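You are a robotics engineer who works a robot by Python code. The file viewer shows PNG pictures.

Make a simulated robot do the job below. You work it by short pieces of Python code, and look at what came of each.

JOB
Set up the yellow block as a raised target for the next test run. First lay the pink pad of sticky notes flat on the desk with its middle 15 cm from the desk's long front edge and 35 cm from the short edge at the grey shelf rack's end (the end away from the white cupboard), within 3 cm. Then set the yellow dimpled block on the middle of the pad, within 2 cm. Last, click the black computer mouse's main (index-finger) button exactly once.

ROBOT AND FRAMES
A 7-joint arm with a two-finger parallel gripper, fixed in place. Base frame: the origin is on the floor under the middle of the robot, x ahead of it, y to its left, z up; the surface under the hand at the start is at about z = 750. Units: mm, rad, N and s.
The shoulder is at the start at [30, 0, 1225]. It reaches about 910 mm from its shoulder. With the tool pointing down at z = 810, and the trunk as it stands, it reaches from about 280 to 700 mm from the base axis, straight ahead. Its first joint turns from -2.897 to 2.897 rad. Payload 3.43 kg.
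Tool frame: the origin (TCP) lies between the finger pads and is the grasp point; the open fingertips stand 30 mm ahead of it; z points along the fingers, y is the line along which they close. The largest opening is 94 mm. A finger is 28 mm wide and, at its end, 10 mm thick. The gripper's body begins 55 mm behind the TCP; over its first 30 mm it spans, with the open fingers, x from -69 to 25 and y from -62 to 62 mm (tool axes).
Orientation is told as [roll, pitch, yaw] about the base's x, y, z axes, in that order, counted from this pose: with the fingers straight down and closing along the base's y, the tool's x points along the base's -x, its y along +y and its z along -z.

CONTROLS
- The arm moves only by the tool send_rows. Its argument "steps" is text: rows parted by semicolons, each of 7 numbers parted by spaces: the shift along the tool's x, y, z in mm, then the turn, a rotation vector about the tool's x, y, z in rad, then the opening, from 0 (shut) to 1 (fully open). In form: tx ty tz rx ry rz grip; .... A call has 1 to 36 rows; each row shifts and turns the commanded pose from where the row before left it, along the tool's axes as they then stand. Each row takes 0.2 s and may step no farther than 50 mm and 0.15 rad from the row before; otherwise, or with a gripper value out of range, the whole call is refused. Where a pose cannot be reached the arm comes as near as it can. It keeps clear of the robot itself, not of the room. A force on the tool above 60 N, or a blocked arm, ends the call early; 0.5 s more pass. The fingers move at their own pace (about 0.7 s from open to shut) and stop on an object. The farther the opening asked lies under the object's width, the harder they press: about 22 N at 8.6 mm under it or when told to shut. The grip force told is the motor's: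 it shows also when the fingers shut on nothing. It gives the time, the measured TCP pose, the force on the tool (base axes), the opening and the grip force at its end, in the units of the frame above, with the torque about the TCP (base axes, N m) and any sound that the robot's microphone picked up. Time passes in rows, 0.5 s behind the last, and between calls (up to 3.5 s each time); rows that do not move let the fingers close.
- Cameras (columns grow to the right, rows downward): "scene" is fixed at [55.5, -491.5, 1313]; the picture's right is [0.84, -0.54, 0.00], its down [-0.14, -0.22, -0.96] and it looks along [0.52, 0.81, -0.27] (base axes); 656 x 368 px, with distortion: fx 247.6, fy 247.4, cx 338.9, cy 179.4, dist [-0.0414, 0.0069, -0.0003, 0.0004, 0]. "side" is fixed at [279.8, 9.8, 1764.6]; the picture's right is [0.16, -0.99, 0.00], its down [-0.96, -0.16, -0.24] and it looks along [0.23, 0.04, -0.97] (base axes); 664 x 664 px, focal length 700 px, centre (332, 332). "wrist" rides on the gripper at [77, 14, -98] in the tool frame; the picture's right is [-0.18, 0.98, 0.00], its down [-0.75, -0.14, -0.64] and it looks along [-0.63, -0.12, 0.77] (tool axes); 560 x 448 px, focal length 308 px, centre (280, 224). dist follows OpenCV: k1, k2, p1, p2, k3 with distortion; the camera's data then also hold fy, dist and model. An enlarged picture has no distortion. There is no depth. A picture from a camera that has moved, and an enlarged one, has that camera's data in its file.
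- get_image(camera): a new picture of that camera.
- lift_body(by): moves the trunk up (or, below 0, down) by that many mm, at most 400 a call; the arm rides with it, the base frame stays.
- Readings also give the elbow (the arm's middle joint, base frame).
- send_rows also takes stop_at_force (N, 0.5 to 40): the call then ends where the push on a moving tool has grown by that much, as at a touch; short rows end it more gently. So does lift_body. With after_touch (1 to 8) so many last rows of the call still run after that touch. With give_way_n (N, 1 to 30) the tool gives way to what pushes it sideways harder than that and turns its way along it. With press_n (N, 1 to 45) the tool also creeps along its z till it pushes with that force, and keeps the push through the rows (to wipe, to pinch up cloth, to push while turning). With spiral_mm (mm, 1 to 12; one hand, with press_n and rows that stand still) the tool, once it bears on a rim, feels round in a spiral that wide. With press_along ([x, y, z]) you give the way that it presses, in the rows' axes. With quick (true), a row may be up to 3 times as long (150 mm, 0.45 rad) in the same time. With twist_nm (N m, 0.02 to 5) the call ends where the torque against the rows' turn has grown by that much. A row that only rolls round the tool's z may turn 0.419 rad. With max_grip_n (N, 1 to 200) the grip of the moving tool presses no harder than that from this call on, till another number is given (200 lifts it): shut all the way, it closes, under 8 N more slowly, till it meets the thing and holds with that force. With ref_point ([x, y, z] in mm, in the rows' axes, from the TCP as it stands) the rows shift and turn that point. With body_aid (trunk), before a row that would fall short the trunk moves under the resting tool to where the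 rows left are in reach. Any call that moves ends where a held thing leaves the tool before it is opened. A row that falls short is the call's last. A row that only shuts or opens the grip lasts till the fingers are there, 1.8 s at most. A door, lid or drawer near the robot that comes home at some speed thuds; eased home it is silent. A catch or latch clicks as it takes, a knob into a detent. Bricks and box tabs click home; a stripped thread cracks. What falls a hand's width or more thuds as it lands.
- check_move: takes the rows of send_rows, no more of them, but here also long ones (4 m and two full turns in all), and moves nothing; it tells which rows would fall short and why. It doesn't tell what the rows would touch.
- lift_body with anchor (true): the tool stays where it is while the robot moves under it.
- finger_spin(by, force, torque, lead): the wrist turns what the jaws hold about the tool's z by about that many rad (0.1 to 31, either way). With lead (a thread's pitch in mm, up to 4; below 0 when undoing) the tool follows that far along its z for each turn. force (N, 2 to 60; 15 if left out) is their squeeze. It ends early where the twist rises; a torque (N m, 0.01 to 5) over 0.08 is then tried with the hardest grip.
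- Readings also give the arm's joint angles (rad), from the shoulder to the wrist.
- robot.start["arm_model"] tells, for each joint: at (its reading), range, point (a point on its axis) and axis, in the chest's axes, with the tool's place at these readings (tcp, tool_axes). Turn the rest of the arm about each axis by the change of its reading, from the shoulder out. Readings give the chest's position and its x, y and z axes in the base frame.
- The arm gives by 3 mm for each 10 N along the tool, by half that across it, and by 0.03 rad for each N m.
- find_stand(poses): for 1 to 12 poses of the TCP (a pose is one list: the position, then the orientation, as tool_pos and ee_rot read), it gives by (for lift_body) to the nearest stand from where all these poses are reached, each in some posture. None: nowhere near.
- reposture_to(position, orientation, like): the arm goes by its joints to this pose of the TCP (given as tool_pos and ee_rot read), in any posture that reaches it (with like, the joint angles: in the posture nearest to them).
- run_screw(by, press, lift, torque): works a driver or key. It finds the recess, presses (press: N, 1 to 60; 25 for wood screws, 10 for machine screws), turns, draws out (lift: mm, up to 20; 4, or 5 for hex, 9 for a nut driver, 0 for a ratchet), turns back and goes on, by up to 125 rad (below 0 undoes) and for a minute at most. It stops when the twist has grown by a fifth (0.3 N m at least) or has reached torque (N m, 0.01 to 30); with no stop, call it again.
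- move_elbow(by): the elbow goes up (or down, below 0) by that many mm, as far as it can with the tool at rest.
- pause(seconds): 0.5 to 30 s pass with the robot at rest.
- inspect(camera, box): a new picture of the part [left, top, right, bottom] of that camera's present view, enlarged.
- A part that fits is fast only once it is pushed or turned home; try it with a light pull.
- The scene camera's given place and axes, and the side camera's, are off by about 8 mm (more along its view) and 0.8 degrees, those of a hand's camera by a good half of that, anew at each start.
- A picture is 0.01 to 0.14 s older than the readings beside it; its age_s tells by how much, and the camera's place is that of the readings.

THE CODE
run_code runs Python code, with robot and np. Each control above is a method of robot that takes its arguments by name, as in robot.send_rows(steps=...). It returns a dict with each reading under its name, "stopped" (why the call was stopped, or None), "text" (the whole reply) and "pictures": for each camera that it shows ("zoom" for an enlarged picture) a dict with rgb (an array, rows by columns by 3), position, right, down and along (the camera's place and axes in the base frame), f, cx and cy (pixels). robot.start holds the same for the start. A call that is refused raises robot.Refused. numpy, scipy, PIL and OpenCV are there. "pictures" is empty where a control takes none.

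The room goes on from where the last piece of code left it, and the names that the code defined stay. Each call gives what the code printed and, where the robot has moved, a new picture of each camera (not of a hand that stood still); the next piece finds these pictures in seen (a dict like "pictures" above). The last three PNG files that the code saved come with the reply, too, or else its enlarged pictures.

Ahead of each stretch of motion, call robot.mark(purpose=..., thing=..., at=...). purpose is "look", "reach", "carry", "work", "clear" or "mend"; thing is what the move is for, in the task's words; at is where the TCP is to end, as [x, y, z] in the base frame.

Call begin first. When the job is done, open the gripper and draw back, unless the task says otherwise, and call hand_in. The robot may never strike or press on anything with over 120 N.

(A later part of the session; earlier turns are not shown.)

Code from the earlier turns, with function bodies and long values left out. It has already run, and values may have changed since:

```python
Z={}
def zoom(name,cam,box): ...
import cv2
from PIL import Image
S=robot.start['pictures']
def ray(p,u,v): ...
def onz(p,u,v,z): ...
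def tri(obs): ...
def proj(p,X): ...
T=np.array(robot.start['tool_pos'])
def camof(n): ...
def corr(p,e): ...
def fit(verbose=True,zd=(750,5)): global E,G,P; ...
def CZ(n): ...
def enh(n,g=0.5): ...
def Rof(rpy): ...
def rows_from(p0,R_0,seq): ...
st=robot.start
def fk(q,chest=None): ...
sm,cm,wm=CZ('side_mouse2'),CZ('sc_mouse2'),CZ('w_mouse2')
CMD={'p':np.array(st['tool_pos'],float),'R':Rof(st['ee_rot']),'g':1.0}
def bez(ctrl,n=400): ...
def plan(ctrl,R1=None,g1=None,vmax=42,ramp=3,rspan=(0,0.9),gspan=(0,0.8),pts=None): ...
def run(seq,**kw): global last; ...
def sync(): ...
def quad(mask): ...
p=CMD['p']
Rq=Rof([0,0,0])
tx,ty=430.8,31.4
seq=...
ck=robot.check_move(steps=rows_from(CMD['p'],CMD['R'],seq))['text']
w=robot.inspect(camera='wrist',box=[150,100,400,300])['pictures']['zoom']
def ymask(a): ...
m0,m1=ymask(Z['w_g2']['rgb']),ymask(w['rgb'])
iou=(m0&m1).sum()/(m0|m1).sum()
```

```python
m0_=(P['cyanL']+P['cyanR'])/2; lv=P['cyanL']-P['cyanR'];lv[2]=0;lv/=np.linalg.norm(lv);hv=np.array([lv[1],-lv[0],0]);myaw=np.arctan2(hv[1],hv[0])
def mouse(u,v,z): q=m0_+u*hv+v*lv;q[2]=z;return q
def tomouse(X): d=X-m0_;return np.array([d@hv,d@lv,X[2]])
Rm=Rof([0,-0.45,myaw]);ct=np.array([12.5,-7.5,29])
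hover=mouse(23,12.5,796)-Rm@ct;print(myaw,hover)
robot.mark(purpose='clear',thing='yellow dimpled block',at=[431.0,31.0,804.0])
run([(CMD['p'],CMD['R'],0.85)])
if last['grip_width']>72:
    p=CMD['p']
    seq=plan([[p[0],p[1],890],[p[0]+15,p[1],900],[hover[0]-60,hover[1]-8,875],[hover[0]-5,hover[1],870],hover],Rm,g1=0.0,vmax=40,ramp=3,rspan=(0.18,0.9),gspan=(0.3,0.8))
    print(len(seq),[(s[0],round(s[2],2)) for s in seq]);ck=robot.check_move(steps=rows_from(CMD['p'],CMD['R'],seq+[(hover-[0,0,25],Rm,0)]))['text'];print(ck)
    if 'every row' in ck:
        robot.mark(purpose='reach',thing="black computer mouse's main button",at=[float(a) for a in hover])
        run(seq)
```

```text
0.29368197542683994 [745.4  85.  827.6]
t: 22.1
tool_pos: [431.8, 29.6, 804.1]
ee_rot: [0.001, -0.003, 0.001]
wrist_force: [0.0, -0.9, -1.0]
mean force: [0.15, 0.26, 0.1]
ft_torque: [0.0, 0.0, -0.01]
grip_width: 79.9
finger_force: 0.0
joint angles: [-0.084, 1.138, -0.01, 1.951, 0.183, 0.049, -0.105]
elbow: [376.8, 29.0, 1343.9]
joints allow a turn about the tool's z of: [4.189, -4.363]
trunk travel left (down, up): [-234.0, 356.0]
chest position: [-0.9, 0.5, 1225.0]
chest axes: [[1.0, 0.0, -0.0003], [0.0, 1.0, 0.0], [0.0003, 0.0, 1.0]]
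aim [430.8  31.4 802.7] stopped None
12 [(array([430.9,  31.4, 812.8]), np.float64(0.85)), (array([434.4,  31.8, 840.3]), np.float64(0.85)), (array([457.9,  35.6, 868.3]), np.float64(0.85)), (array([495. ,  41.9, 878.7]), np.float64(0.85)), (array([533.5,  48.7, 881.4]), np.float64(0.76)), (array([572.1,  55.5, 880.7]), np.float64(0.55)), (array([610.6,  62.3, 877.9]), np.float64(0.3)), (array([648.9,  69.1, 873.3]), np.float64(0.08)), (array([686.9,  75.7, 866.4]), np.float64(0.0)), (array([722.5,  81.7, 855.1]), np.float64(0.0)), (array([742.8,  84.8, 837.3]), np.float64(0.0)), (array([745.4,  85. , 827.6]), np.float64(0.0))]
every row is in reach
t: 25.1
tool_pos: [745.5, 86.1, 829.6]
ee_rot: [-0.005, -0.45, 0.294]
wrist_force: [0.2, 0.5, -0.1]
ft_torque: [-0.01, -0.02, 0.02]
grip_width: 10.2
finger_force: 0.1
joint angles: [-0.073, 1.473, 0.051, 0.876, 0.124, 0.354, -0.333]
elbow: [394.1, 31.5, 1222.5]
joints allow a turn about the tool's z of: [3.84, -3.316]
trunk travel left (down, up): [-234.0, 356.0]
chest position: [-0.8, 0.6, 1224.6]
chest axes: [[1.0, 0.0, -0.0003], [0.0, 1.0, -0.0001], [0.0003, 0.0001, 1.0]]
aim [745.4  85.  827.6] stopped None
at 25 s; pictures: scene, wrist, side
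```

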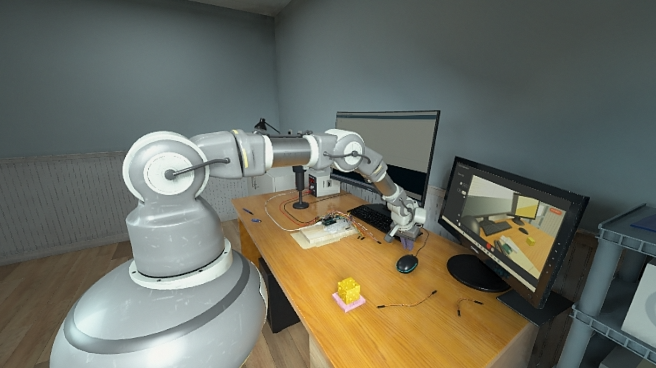

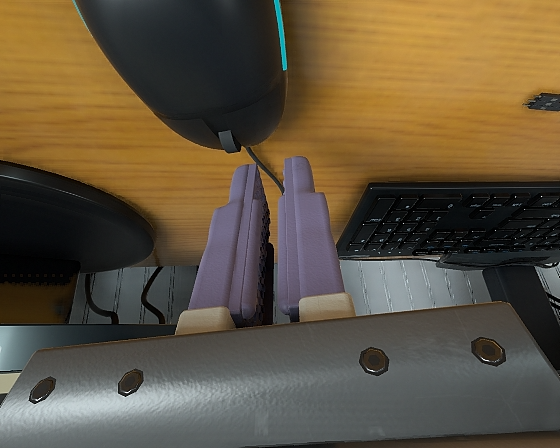

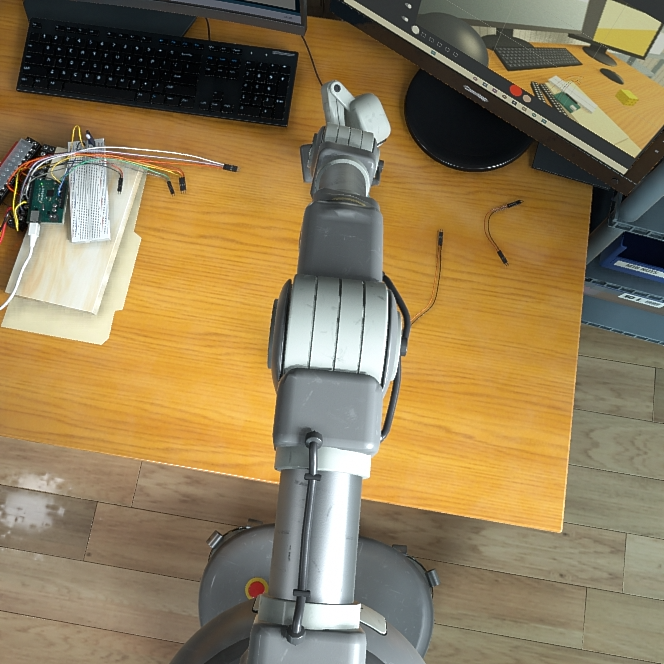

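```python
r=robot.get_image(camera='wrist');print(r['text'])
zoom('sc_mon1','scene',[290,100,490,214]);zoom('sc_mon2','scene',[390,150,656,310])
zoom('w_m3','wrist',[170,70,340,206]);zoom('sc_m3','scene',[365,228,455,279])
Tm=np.array(last['tool_pos']);Rmm=Rof(last['ee_rot'])
c=Tm+Rmm@ct;print('corner in mouse coords',tomouse(c))
def draw(n,pts,g=0.8):
    a=(255*np.clip(Z[n]['rgb'].astype(float)/255*1.8,0,1)**g).astype(np.uint8).copy()
    for X,col in pts:
        u,v=proj(CZ(n),X);cv2.circle(a,(int(u),int(v)),2,col,-1)
    Image.fromarray(a).save(n+'_d.png')
pts=[(c-[0,0,dz],(255,0,0)) for dz in (0,5,10,15,20)]+[(np.array(X),(0,255,0)) for X in [(730.5,63.9,786.8),(724.3,85.3,776.3),(743.9,66.8,782.9),(747.2,62,780.8),P['cyanL']]]
draw('w_m3',pts);draw('sc_m3',pts)
```

```text
taken
sc_mon1 3.21 times; it has an f, cx and cy of its own (373, 656, 3)
sc_mon2 2.20 times; it has an f, cx and cy of its own (373, 656, 3)
w_m3 3.29 times; it has an f, cx and cy of its own (448, 560, 3)
sc_m3 7.11 times; it has an f, cx and cy of its own (373, 656, 3)
corner in mouse coords [ 23.4  13.4 798.1]
at 25 s; pictures: w_m3_d.png, sc_m3_d.png
```

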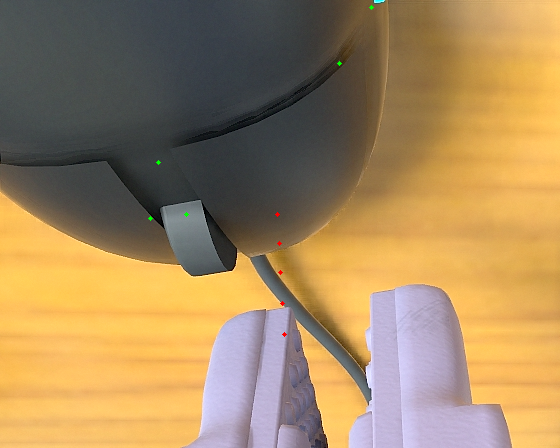

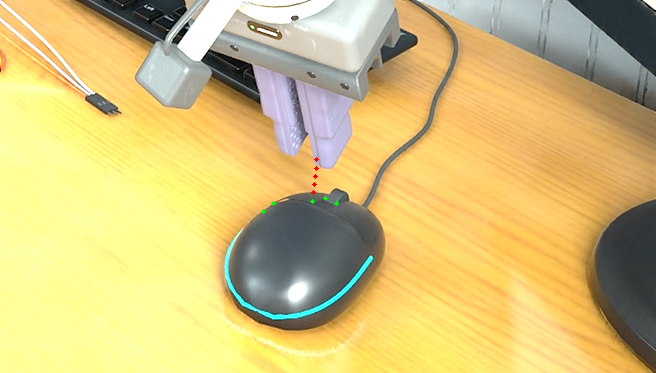

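```python
w3=CZ('w_m3')
for nm,obs in [('Lin',[(sm,297,343),(w3,174,147)]),('Rin',[(sm,353,335),(w3,107,161)]),('Lout',[(sm,135,393),(w3,349,58),(wm,402,279)]),
 ('wheelRL',[(sm,288,259),(w3,201,200)]),('wheelRR',[(sm,329,253),(w3,161,207)]),('cyanL',[(sm,102,423),(w3,379,3),(wm,419,244)])]:
    X,e=tri(obs);print(nm,tomouse(X),e)
for nm,uv in [('Rfinger inner',(290,307)),('Rfinger outer',(215,316)),('Lfinger inner',(371,292))]:
    o,d=ray(w3,*uv);o=Rmm.T@(o-Tm);d=Rmm.T@d;print(nm,o+d*(14-o[0])/d[0])
Image.fromarray(Z['sc_mon1']['rgb']).save('m1.png');Image.fromarray(Z['sc_mon2']['rgb']).save('m2.png')
```

```text
Lin [  3.6   4.3 781.9] [0.9 0.9]
Rin [  3.4  -3.8 782.4] [0.5 0.5]
Lout [  1.   27.  776.7] [0.7 0.8 0.3]
wheelRL [ 17.9   3.4 777.8] [0.7 0.7]
wheelRR [ 18.4  -2.4 777.2] [0.7 0.7]
cyanL [ -0.2  31.5 770.3] [0.5 0.7 0.1]
Rfinger inner [14.  -6.6 33.4]
Rfinger outer [ 14.  -17.1  34.5]
Lfinger inner [14.   4.4 33.8]
at 25 s; pictures: m1.png, m2.png
```

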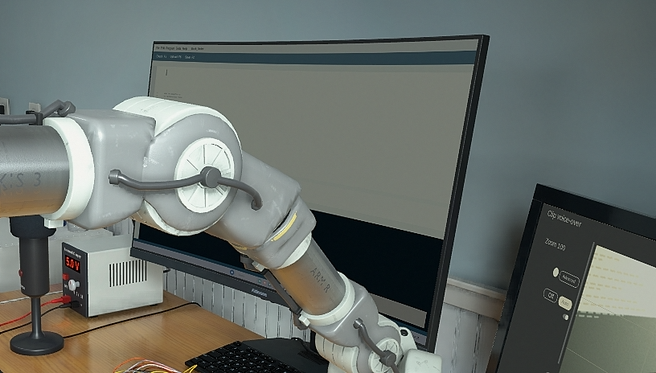

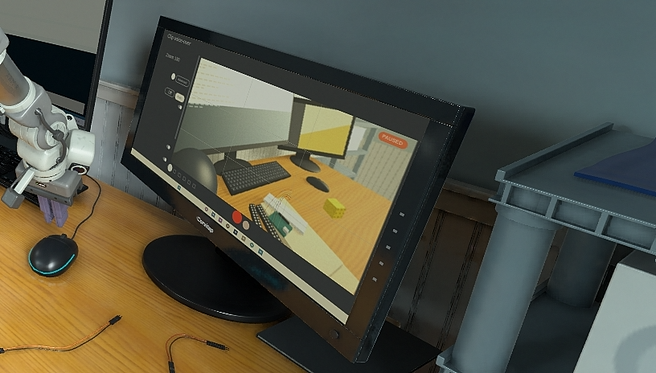

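```python
np.set_printoptions(precision=3,suppress=True)
for nm,p,T_,R_ in [('start',S['wrist'],T,Rof(st['ee_rot'])),('last',last['pictures'].get('wrist',seen['wrist']),Tm,Rmm),('zoom',Z['w_m3'],Tm,Rmm)]:
    print(nm,R_.T@(p['position']-T_),R_.T@p['right'],R_.T@p['along'])
np.set_printoptions(precision=1,suppress=True)
zoom('sc_m4','scene',[385,238,435,266])
pts=[(Tm+Rmm@np.array([x,y,z]),col) for x in(14,-14) for y in (5.1,-15.1) for z,col in ((30,(255,0,0)),(34,(0,255,0)))]
draw('sc_m4',pts,1.0)
Rs=Rof(st['ee_rot'])
for n,uv in [('w_tipL',(282,94)),('w_tipR',(176,86))]:
    o,d=ray(CZ(n),*uv);o=Rs.T@(o-T);d=Rs.T@d;print(n,o+d*(14-o[0])/d[0])
```

```text
start [ 77.184  14.676 -99.031] [-0.185  0.983  0.002] [-0.633 -0.12   0.765]
last [ 78.272  13.826 -96.629] [-0.184  0.983 -0.   ] [-0.633 -0.118  0.765]
zoom [ 78.351  13.538 -96.665] [-0.184  0.983 -0.001] [-0.632 -0.118  0.766]
sc_m4 12.89 times; it has an f, cx and cy of its own (373, 656, 3)
w_tipL [ 14.  -47.9  28.6]
w_tipR [14.  47.9 28.3]
at 25 s; pictures: sc_m4_d.png
```

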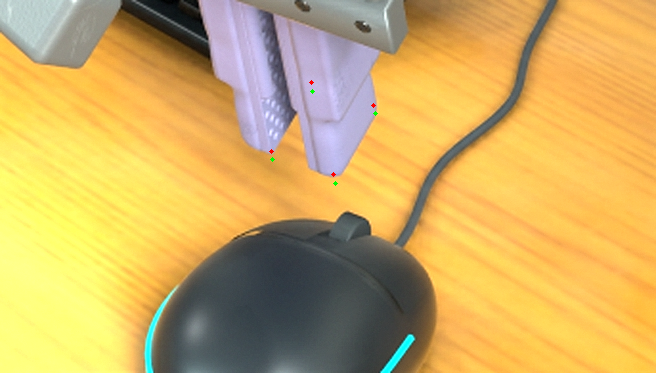

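```python
near=hover-1.5*hv-[0,0,11]
robot.mark(purpose='reach',thing="black computer mouse's main button",at=[float(a) for a in near])
run([(hover+(near-hover)*u,Rm,0.0) for u in (0.25,0.55,0.85,1.0)])
zoom('w_m3','wrist',[170,70,340,206]);zoom('sc_m4','scene',[385,238,435,266])
Tm=np.array(last['tool_pos']);Rmm=Rof(last['ee_rot'])
ct=np.array([13,-7.5-last['grip_width']/2,30]);c=Tm+Rmm@ct;print('corner in mouse coords',tomouse(c))
print(Rmm.T@(Z['w_m3']['position']-Tm))
pts=[(c-[0,0,dz],(255,0,0)) for dz in (0,5,10)]
draw('w_m3',pts);draw('sc_m4',pts,1.0)
```

```text
t: 26.5
tool_pos: [744.3, 82.9, 817.9]
ee_rot: [-0.005, -0.45, 0.294]
wrist_force: [-0.1, -0.1, -0.5]
ft_torque: [0.02, -0.02, 0.01]
grip_width: 0.0
finger_force: 9.6
joint angles: [-0.07, 1.501, 0.052, 0.85, 0.122, 0.353, -0.337]
elbow: [394.8, 28.2, 1213.8]
joints allow a turn about the tool's z of: [3.84, -3.316]
trunk travel left (down, up): [-234.0, 356.0]
chest position: [-0.7, 0.5, 1224.6]
chest axes: [[1.0, 0.0, -0.0004], [0.0, 1.0, 0.0], [0.0004, 0.0, 1.0]]
aim [744.   84.6 816.6] stopped None
w_m3 3.29 times; it has an f, cx and cy of its own (448, 560, 3)
sc_m4 12.89 times; it has an f, cx and cy of its own (373, 656, 3)
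corner in mouse coords [ 21.3  10.7 785.3]
[ 77.1  15.8 -98. ]
at 26 s; pictures: scene, wrist, side, w_m3_d.png, sc_m4_d.png
```

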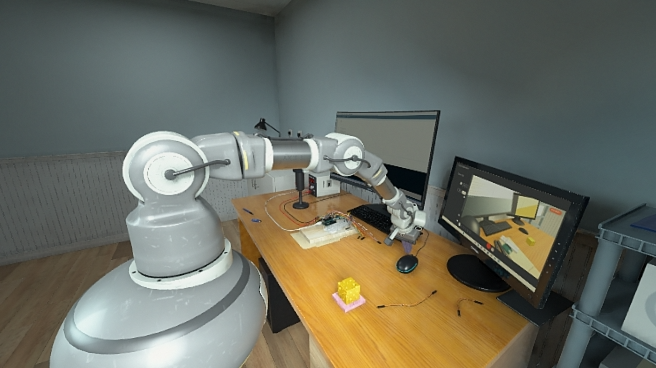

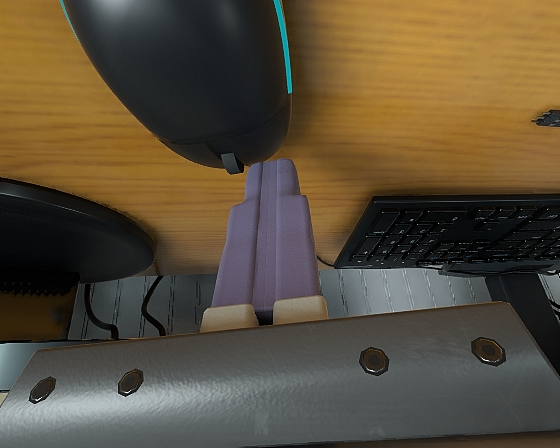

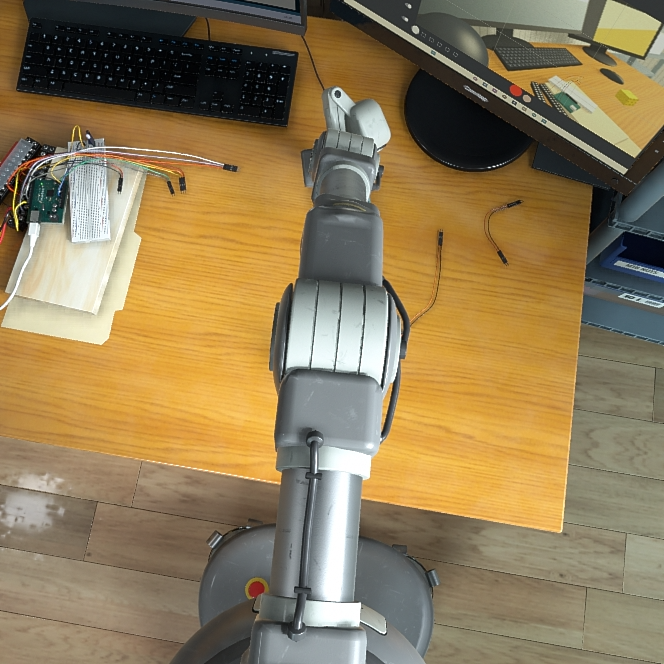

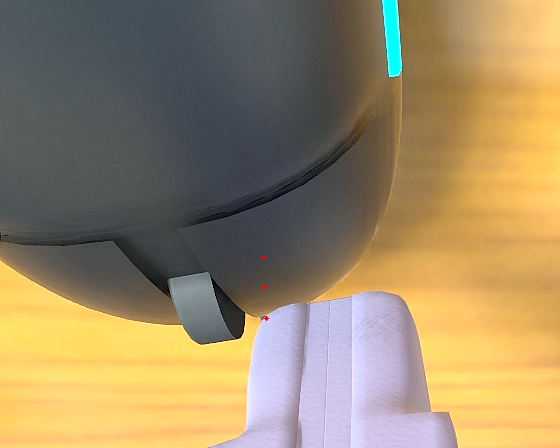

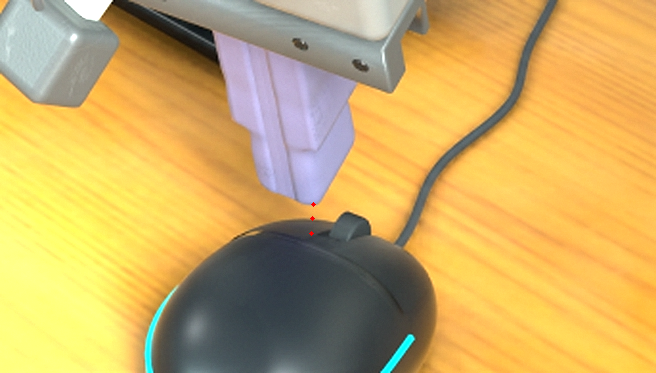

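```python
p=CMD['p'].copy();seq=[]
for d in [0.4*lv-[0,0,1.5]]*2+[np.array([0,0,-0.7])]*20+[np.array([0,0,z]) for z in (6,10,6)]:
    p=p+d;seq.append((p.copy(),Rm,0.0))
robot.mark(purpose='work',thing="black computer mouse's main button",at=[float(near[0]),float(near[1]),808.0])
run(seq,stop_at_force=3,after_touch=3)
print({k:v for k,v in last.items() if k not in('text','pictures')})
zoom('w_m5','wrist',[170,50,340,186]);zoom('sc_m5','scene',[385,238,435,266])
```

```text
t: 31.0
tool_pos: [745.2, 83.2, 831.5]
ee_rot: [-0.005, -0.45, 0.294]
wrist_force: [0.6, 0.1, 0.0]
ft_torque: [0.03, -0.02, -0.01]
grip_width: 0.0
finger_force: 10.4
joint angles: [-0.07, 1.461, 0.052, 0.894, 0.122, 0.349, -0.333]
elbow: [395.4, 27.0, 1227.5]
joints allow a turn about the tool's z of: [3.84, -3.316]
a touch in row 15; it went on from row 23
trunk travel left (down, up): [-234.0, 356.0]
chest position: [-0.8, 0.5, 1224.6]
chest axes: [[1.0, 0.0, -0.0003], [0.0, 1.0, 0.0], [0.0003, 0.0, 1.0]]
heard: click
aim [743.8  85.3 821.6] stopped None
{'stopped': None, 't': 31.0, 'tool_pos': [745.2, 83.2, 831.5], 'ee_rot': [-0.005, -0.45, 0.294], 'wrist_force': [0.6, 0.1, 0.0], 'ft_torque': [0.03, -0.02, -0.01], 'grip_width': 0.0, 'finger_force': 10.4, 'joint angles': [-0.07, 1.461, 0.052, 0.894, 0.122, 0.349, -0.333], 'elbow': [395.4, 27.0, 1227.5], "joints allow a turn about the tool's z of": [3.84, -3.316], 'a touch in row 15; it went on from row 23': '', 'trunk travel left (down, up)': [-234.0, 356.0], 'chest position': [-0.8, 0.5, 1224.6], 'chest axes': [[1.0, 0.0, -0.0003], [0.0, 1.0, 0.0], [0.0003, 0.0, 1.0]], 'heard': 'click'}
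w_m5 3.29 times; it has an f, cx and cy of its own (448, 560, 3)
sc_m5 12.89 times; it has an f, cx and cy of its own (373, 656, 3)
at 31 s; pictures: scene, wrist, side, 096_zoom.png, 097_zoom.png
```

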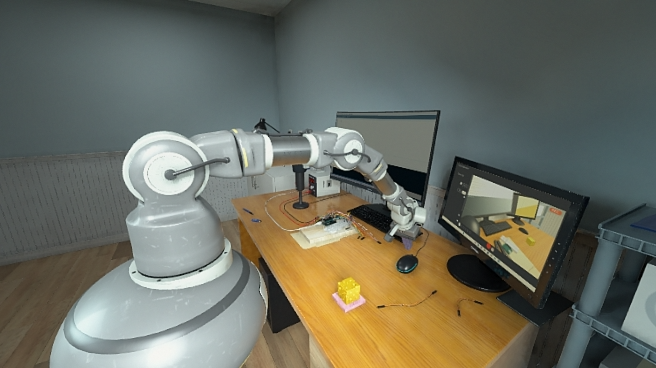

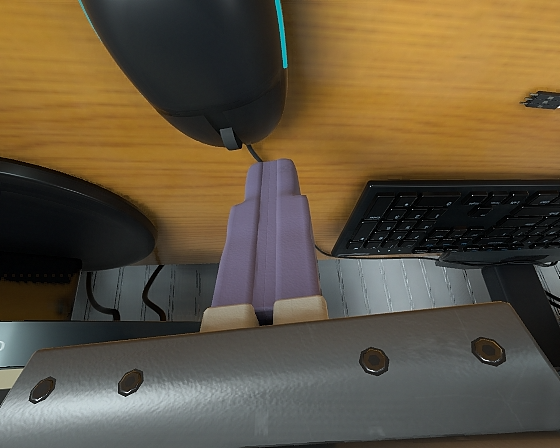

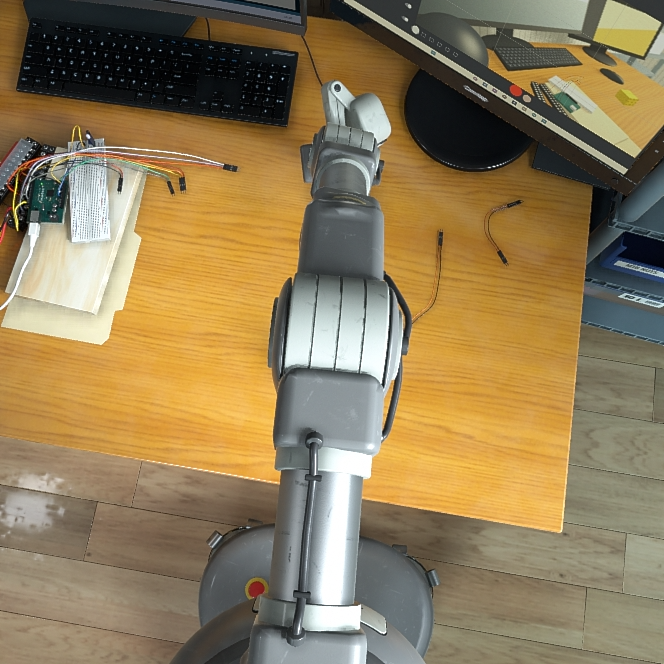

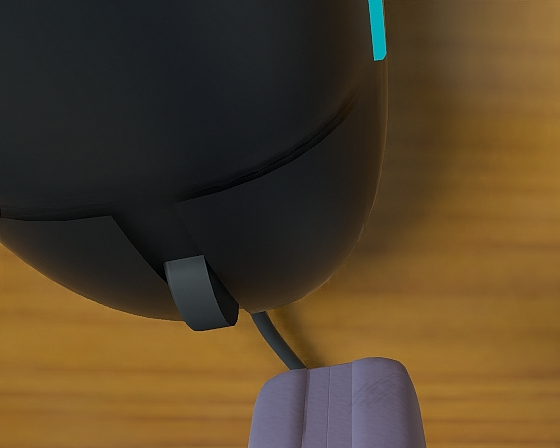

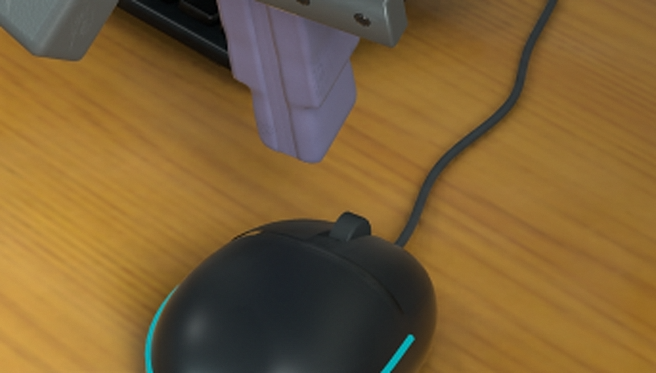

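```python
CMD['p']=np.array([744.5,84.5,830.5])
end=[540.,190.,1000.]
seq=plan([[735,86,920],[640,130,980],end],Rof([0,0,0.15]),g1=1.0,vmax=42,ramp=2.5,rspan=(0.2,1.0),gspan=(0.1,0.7))
ck=robot.check_move(steps=rows_from(CMD['p'],CMD['R'],seq))['text'];print(len(seq),ck)
if 'every row' in ck:
    robot.mark(purpose='clear',thing='black computer mouse',at=end)
    run(seq)
zoom('side_f','side',[280,332,390,442]);zoom('sc_f','scene',[300,265,400,322]);zoom('side_mf','side',[293,140,403,250])
a=Z['side_f']['rgb'].astype(int);mk=(a[...,2]>170)&(a[...,0]>190)
h=cv2.convexHull(np.argwhere(mk)[:,::-1].astype(np.int32).copy());q=cv2.approxPolyDP(h,30,True)[:,0,:]
pp=np.array([onz(CZ('side_f'),u+.5,v+.5,G[2]) for u,v in q]);print(pp,pp.mean(0)-[280.3,-318.5,0])
print('block top centre predicted',proj(CZ('side_f'),[430.1,30.9,810]))
```

```text
10 every row is in reach
t: 33.4
tool_pos: [538.9, 188.9, 1000.0]
ee_rot: [-0.003, -0.002, 0.147]
wrist_force: [0.3, -0.3, -0.7]
ft_torque: [-0.03, -0.03, 0.0]
grip_width: 94.0
finger_force: 0.0
joint angles: [-0.452, 0.85, -0.136, 1.597, 0.15, 0.703, 0.101]
elbow: [301.5, 126.0, 1441.3]
joints allow a turn about the tool's z of: [3.491, -3.84]
trunk travel left (down, up): [-234.0, 356.0]
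chest position: [-0.8, 0.6, 1224.6]
chest axes: [[1.0, 0.0, -0.0003], [0.0, 1.0, -0.0001], [0.0003, 0.0001, 1.0]]
aim [ 540.  190. 1000.] stopped None
side_f 6.04 times; it has an f, cx and cy of its own (664, 664, 3)
sc_f 6.33 times; it has an f, cx and cy of its own (373, 656, 3)
side_mf 6.04 times; it has an f, cx and cy of its own (664, 664, 3)
[[468.1  -7.  759.7]
 [391.5  -6.7 759.7]
 [392.5  68.7 759.7]
 [414.2  68.4 759.7]
 [467.8  30.5 759.7]] [146.5 349.3 759.7]
block top centre predicted [324.4 294.8]
at 33 s; pictures: scene, wrist, side, 101_zoom.png, 102_zoom.png, 103_zoom.png
```

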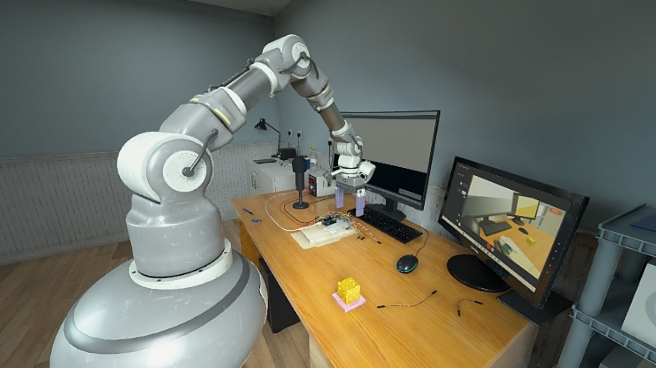

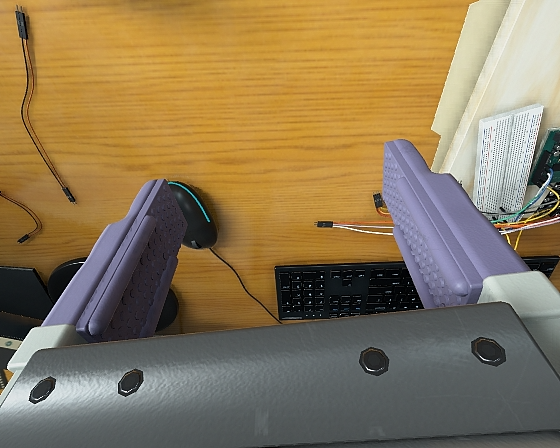

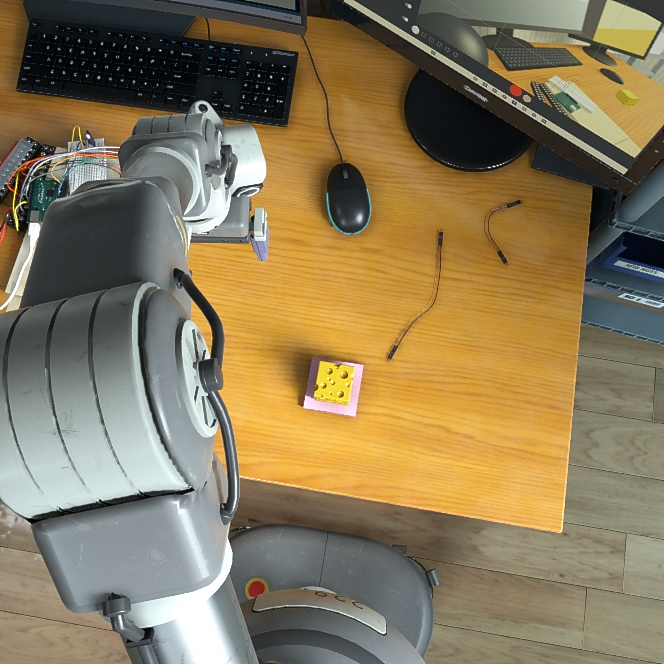

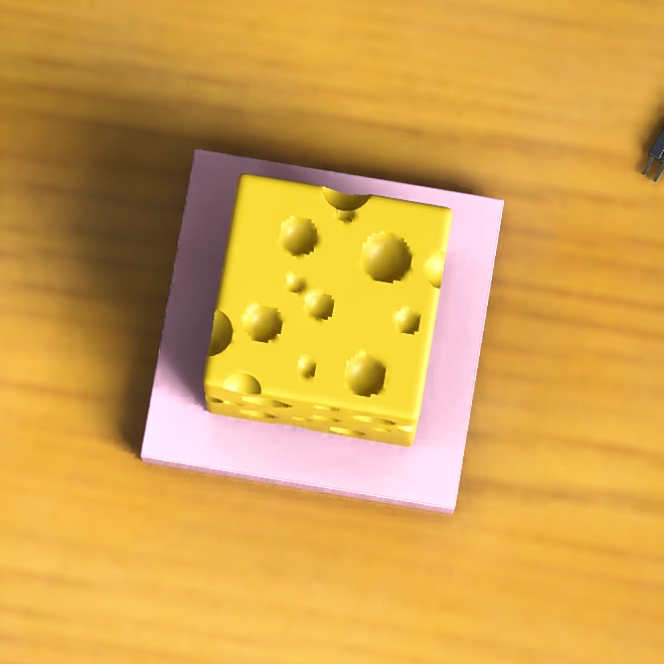

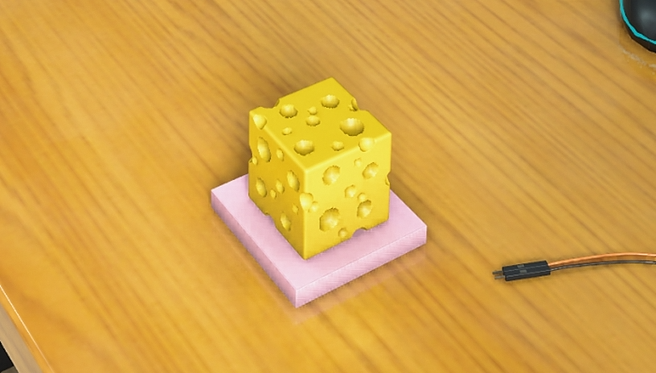

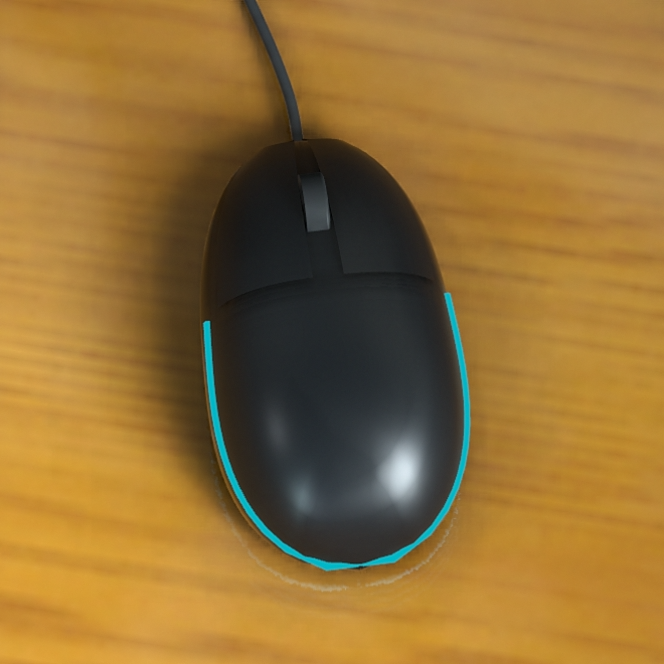

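Request:
hand_in()

```text
Handed in.
```

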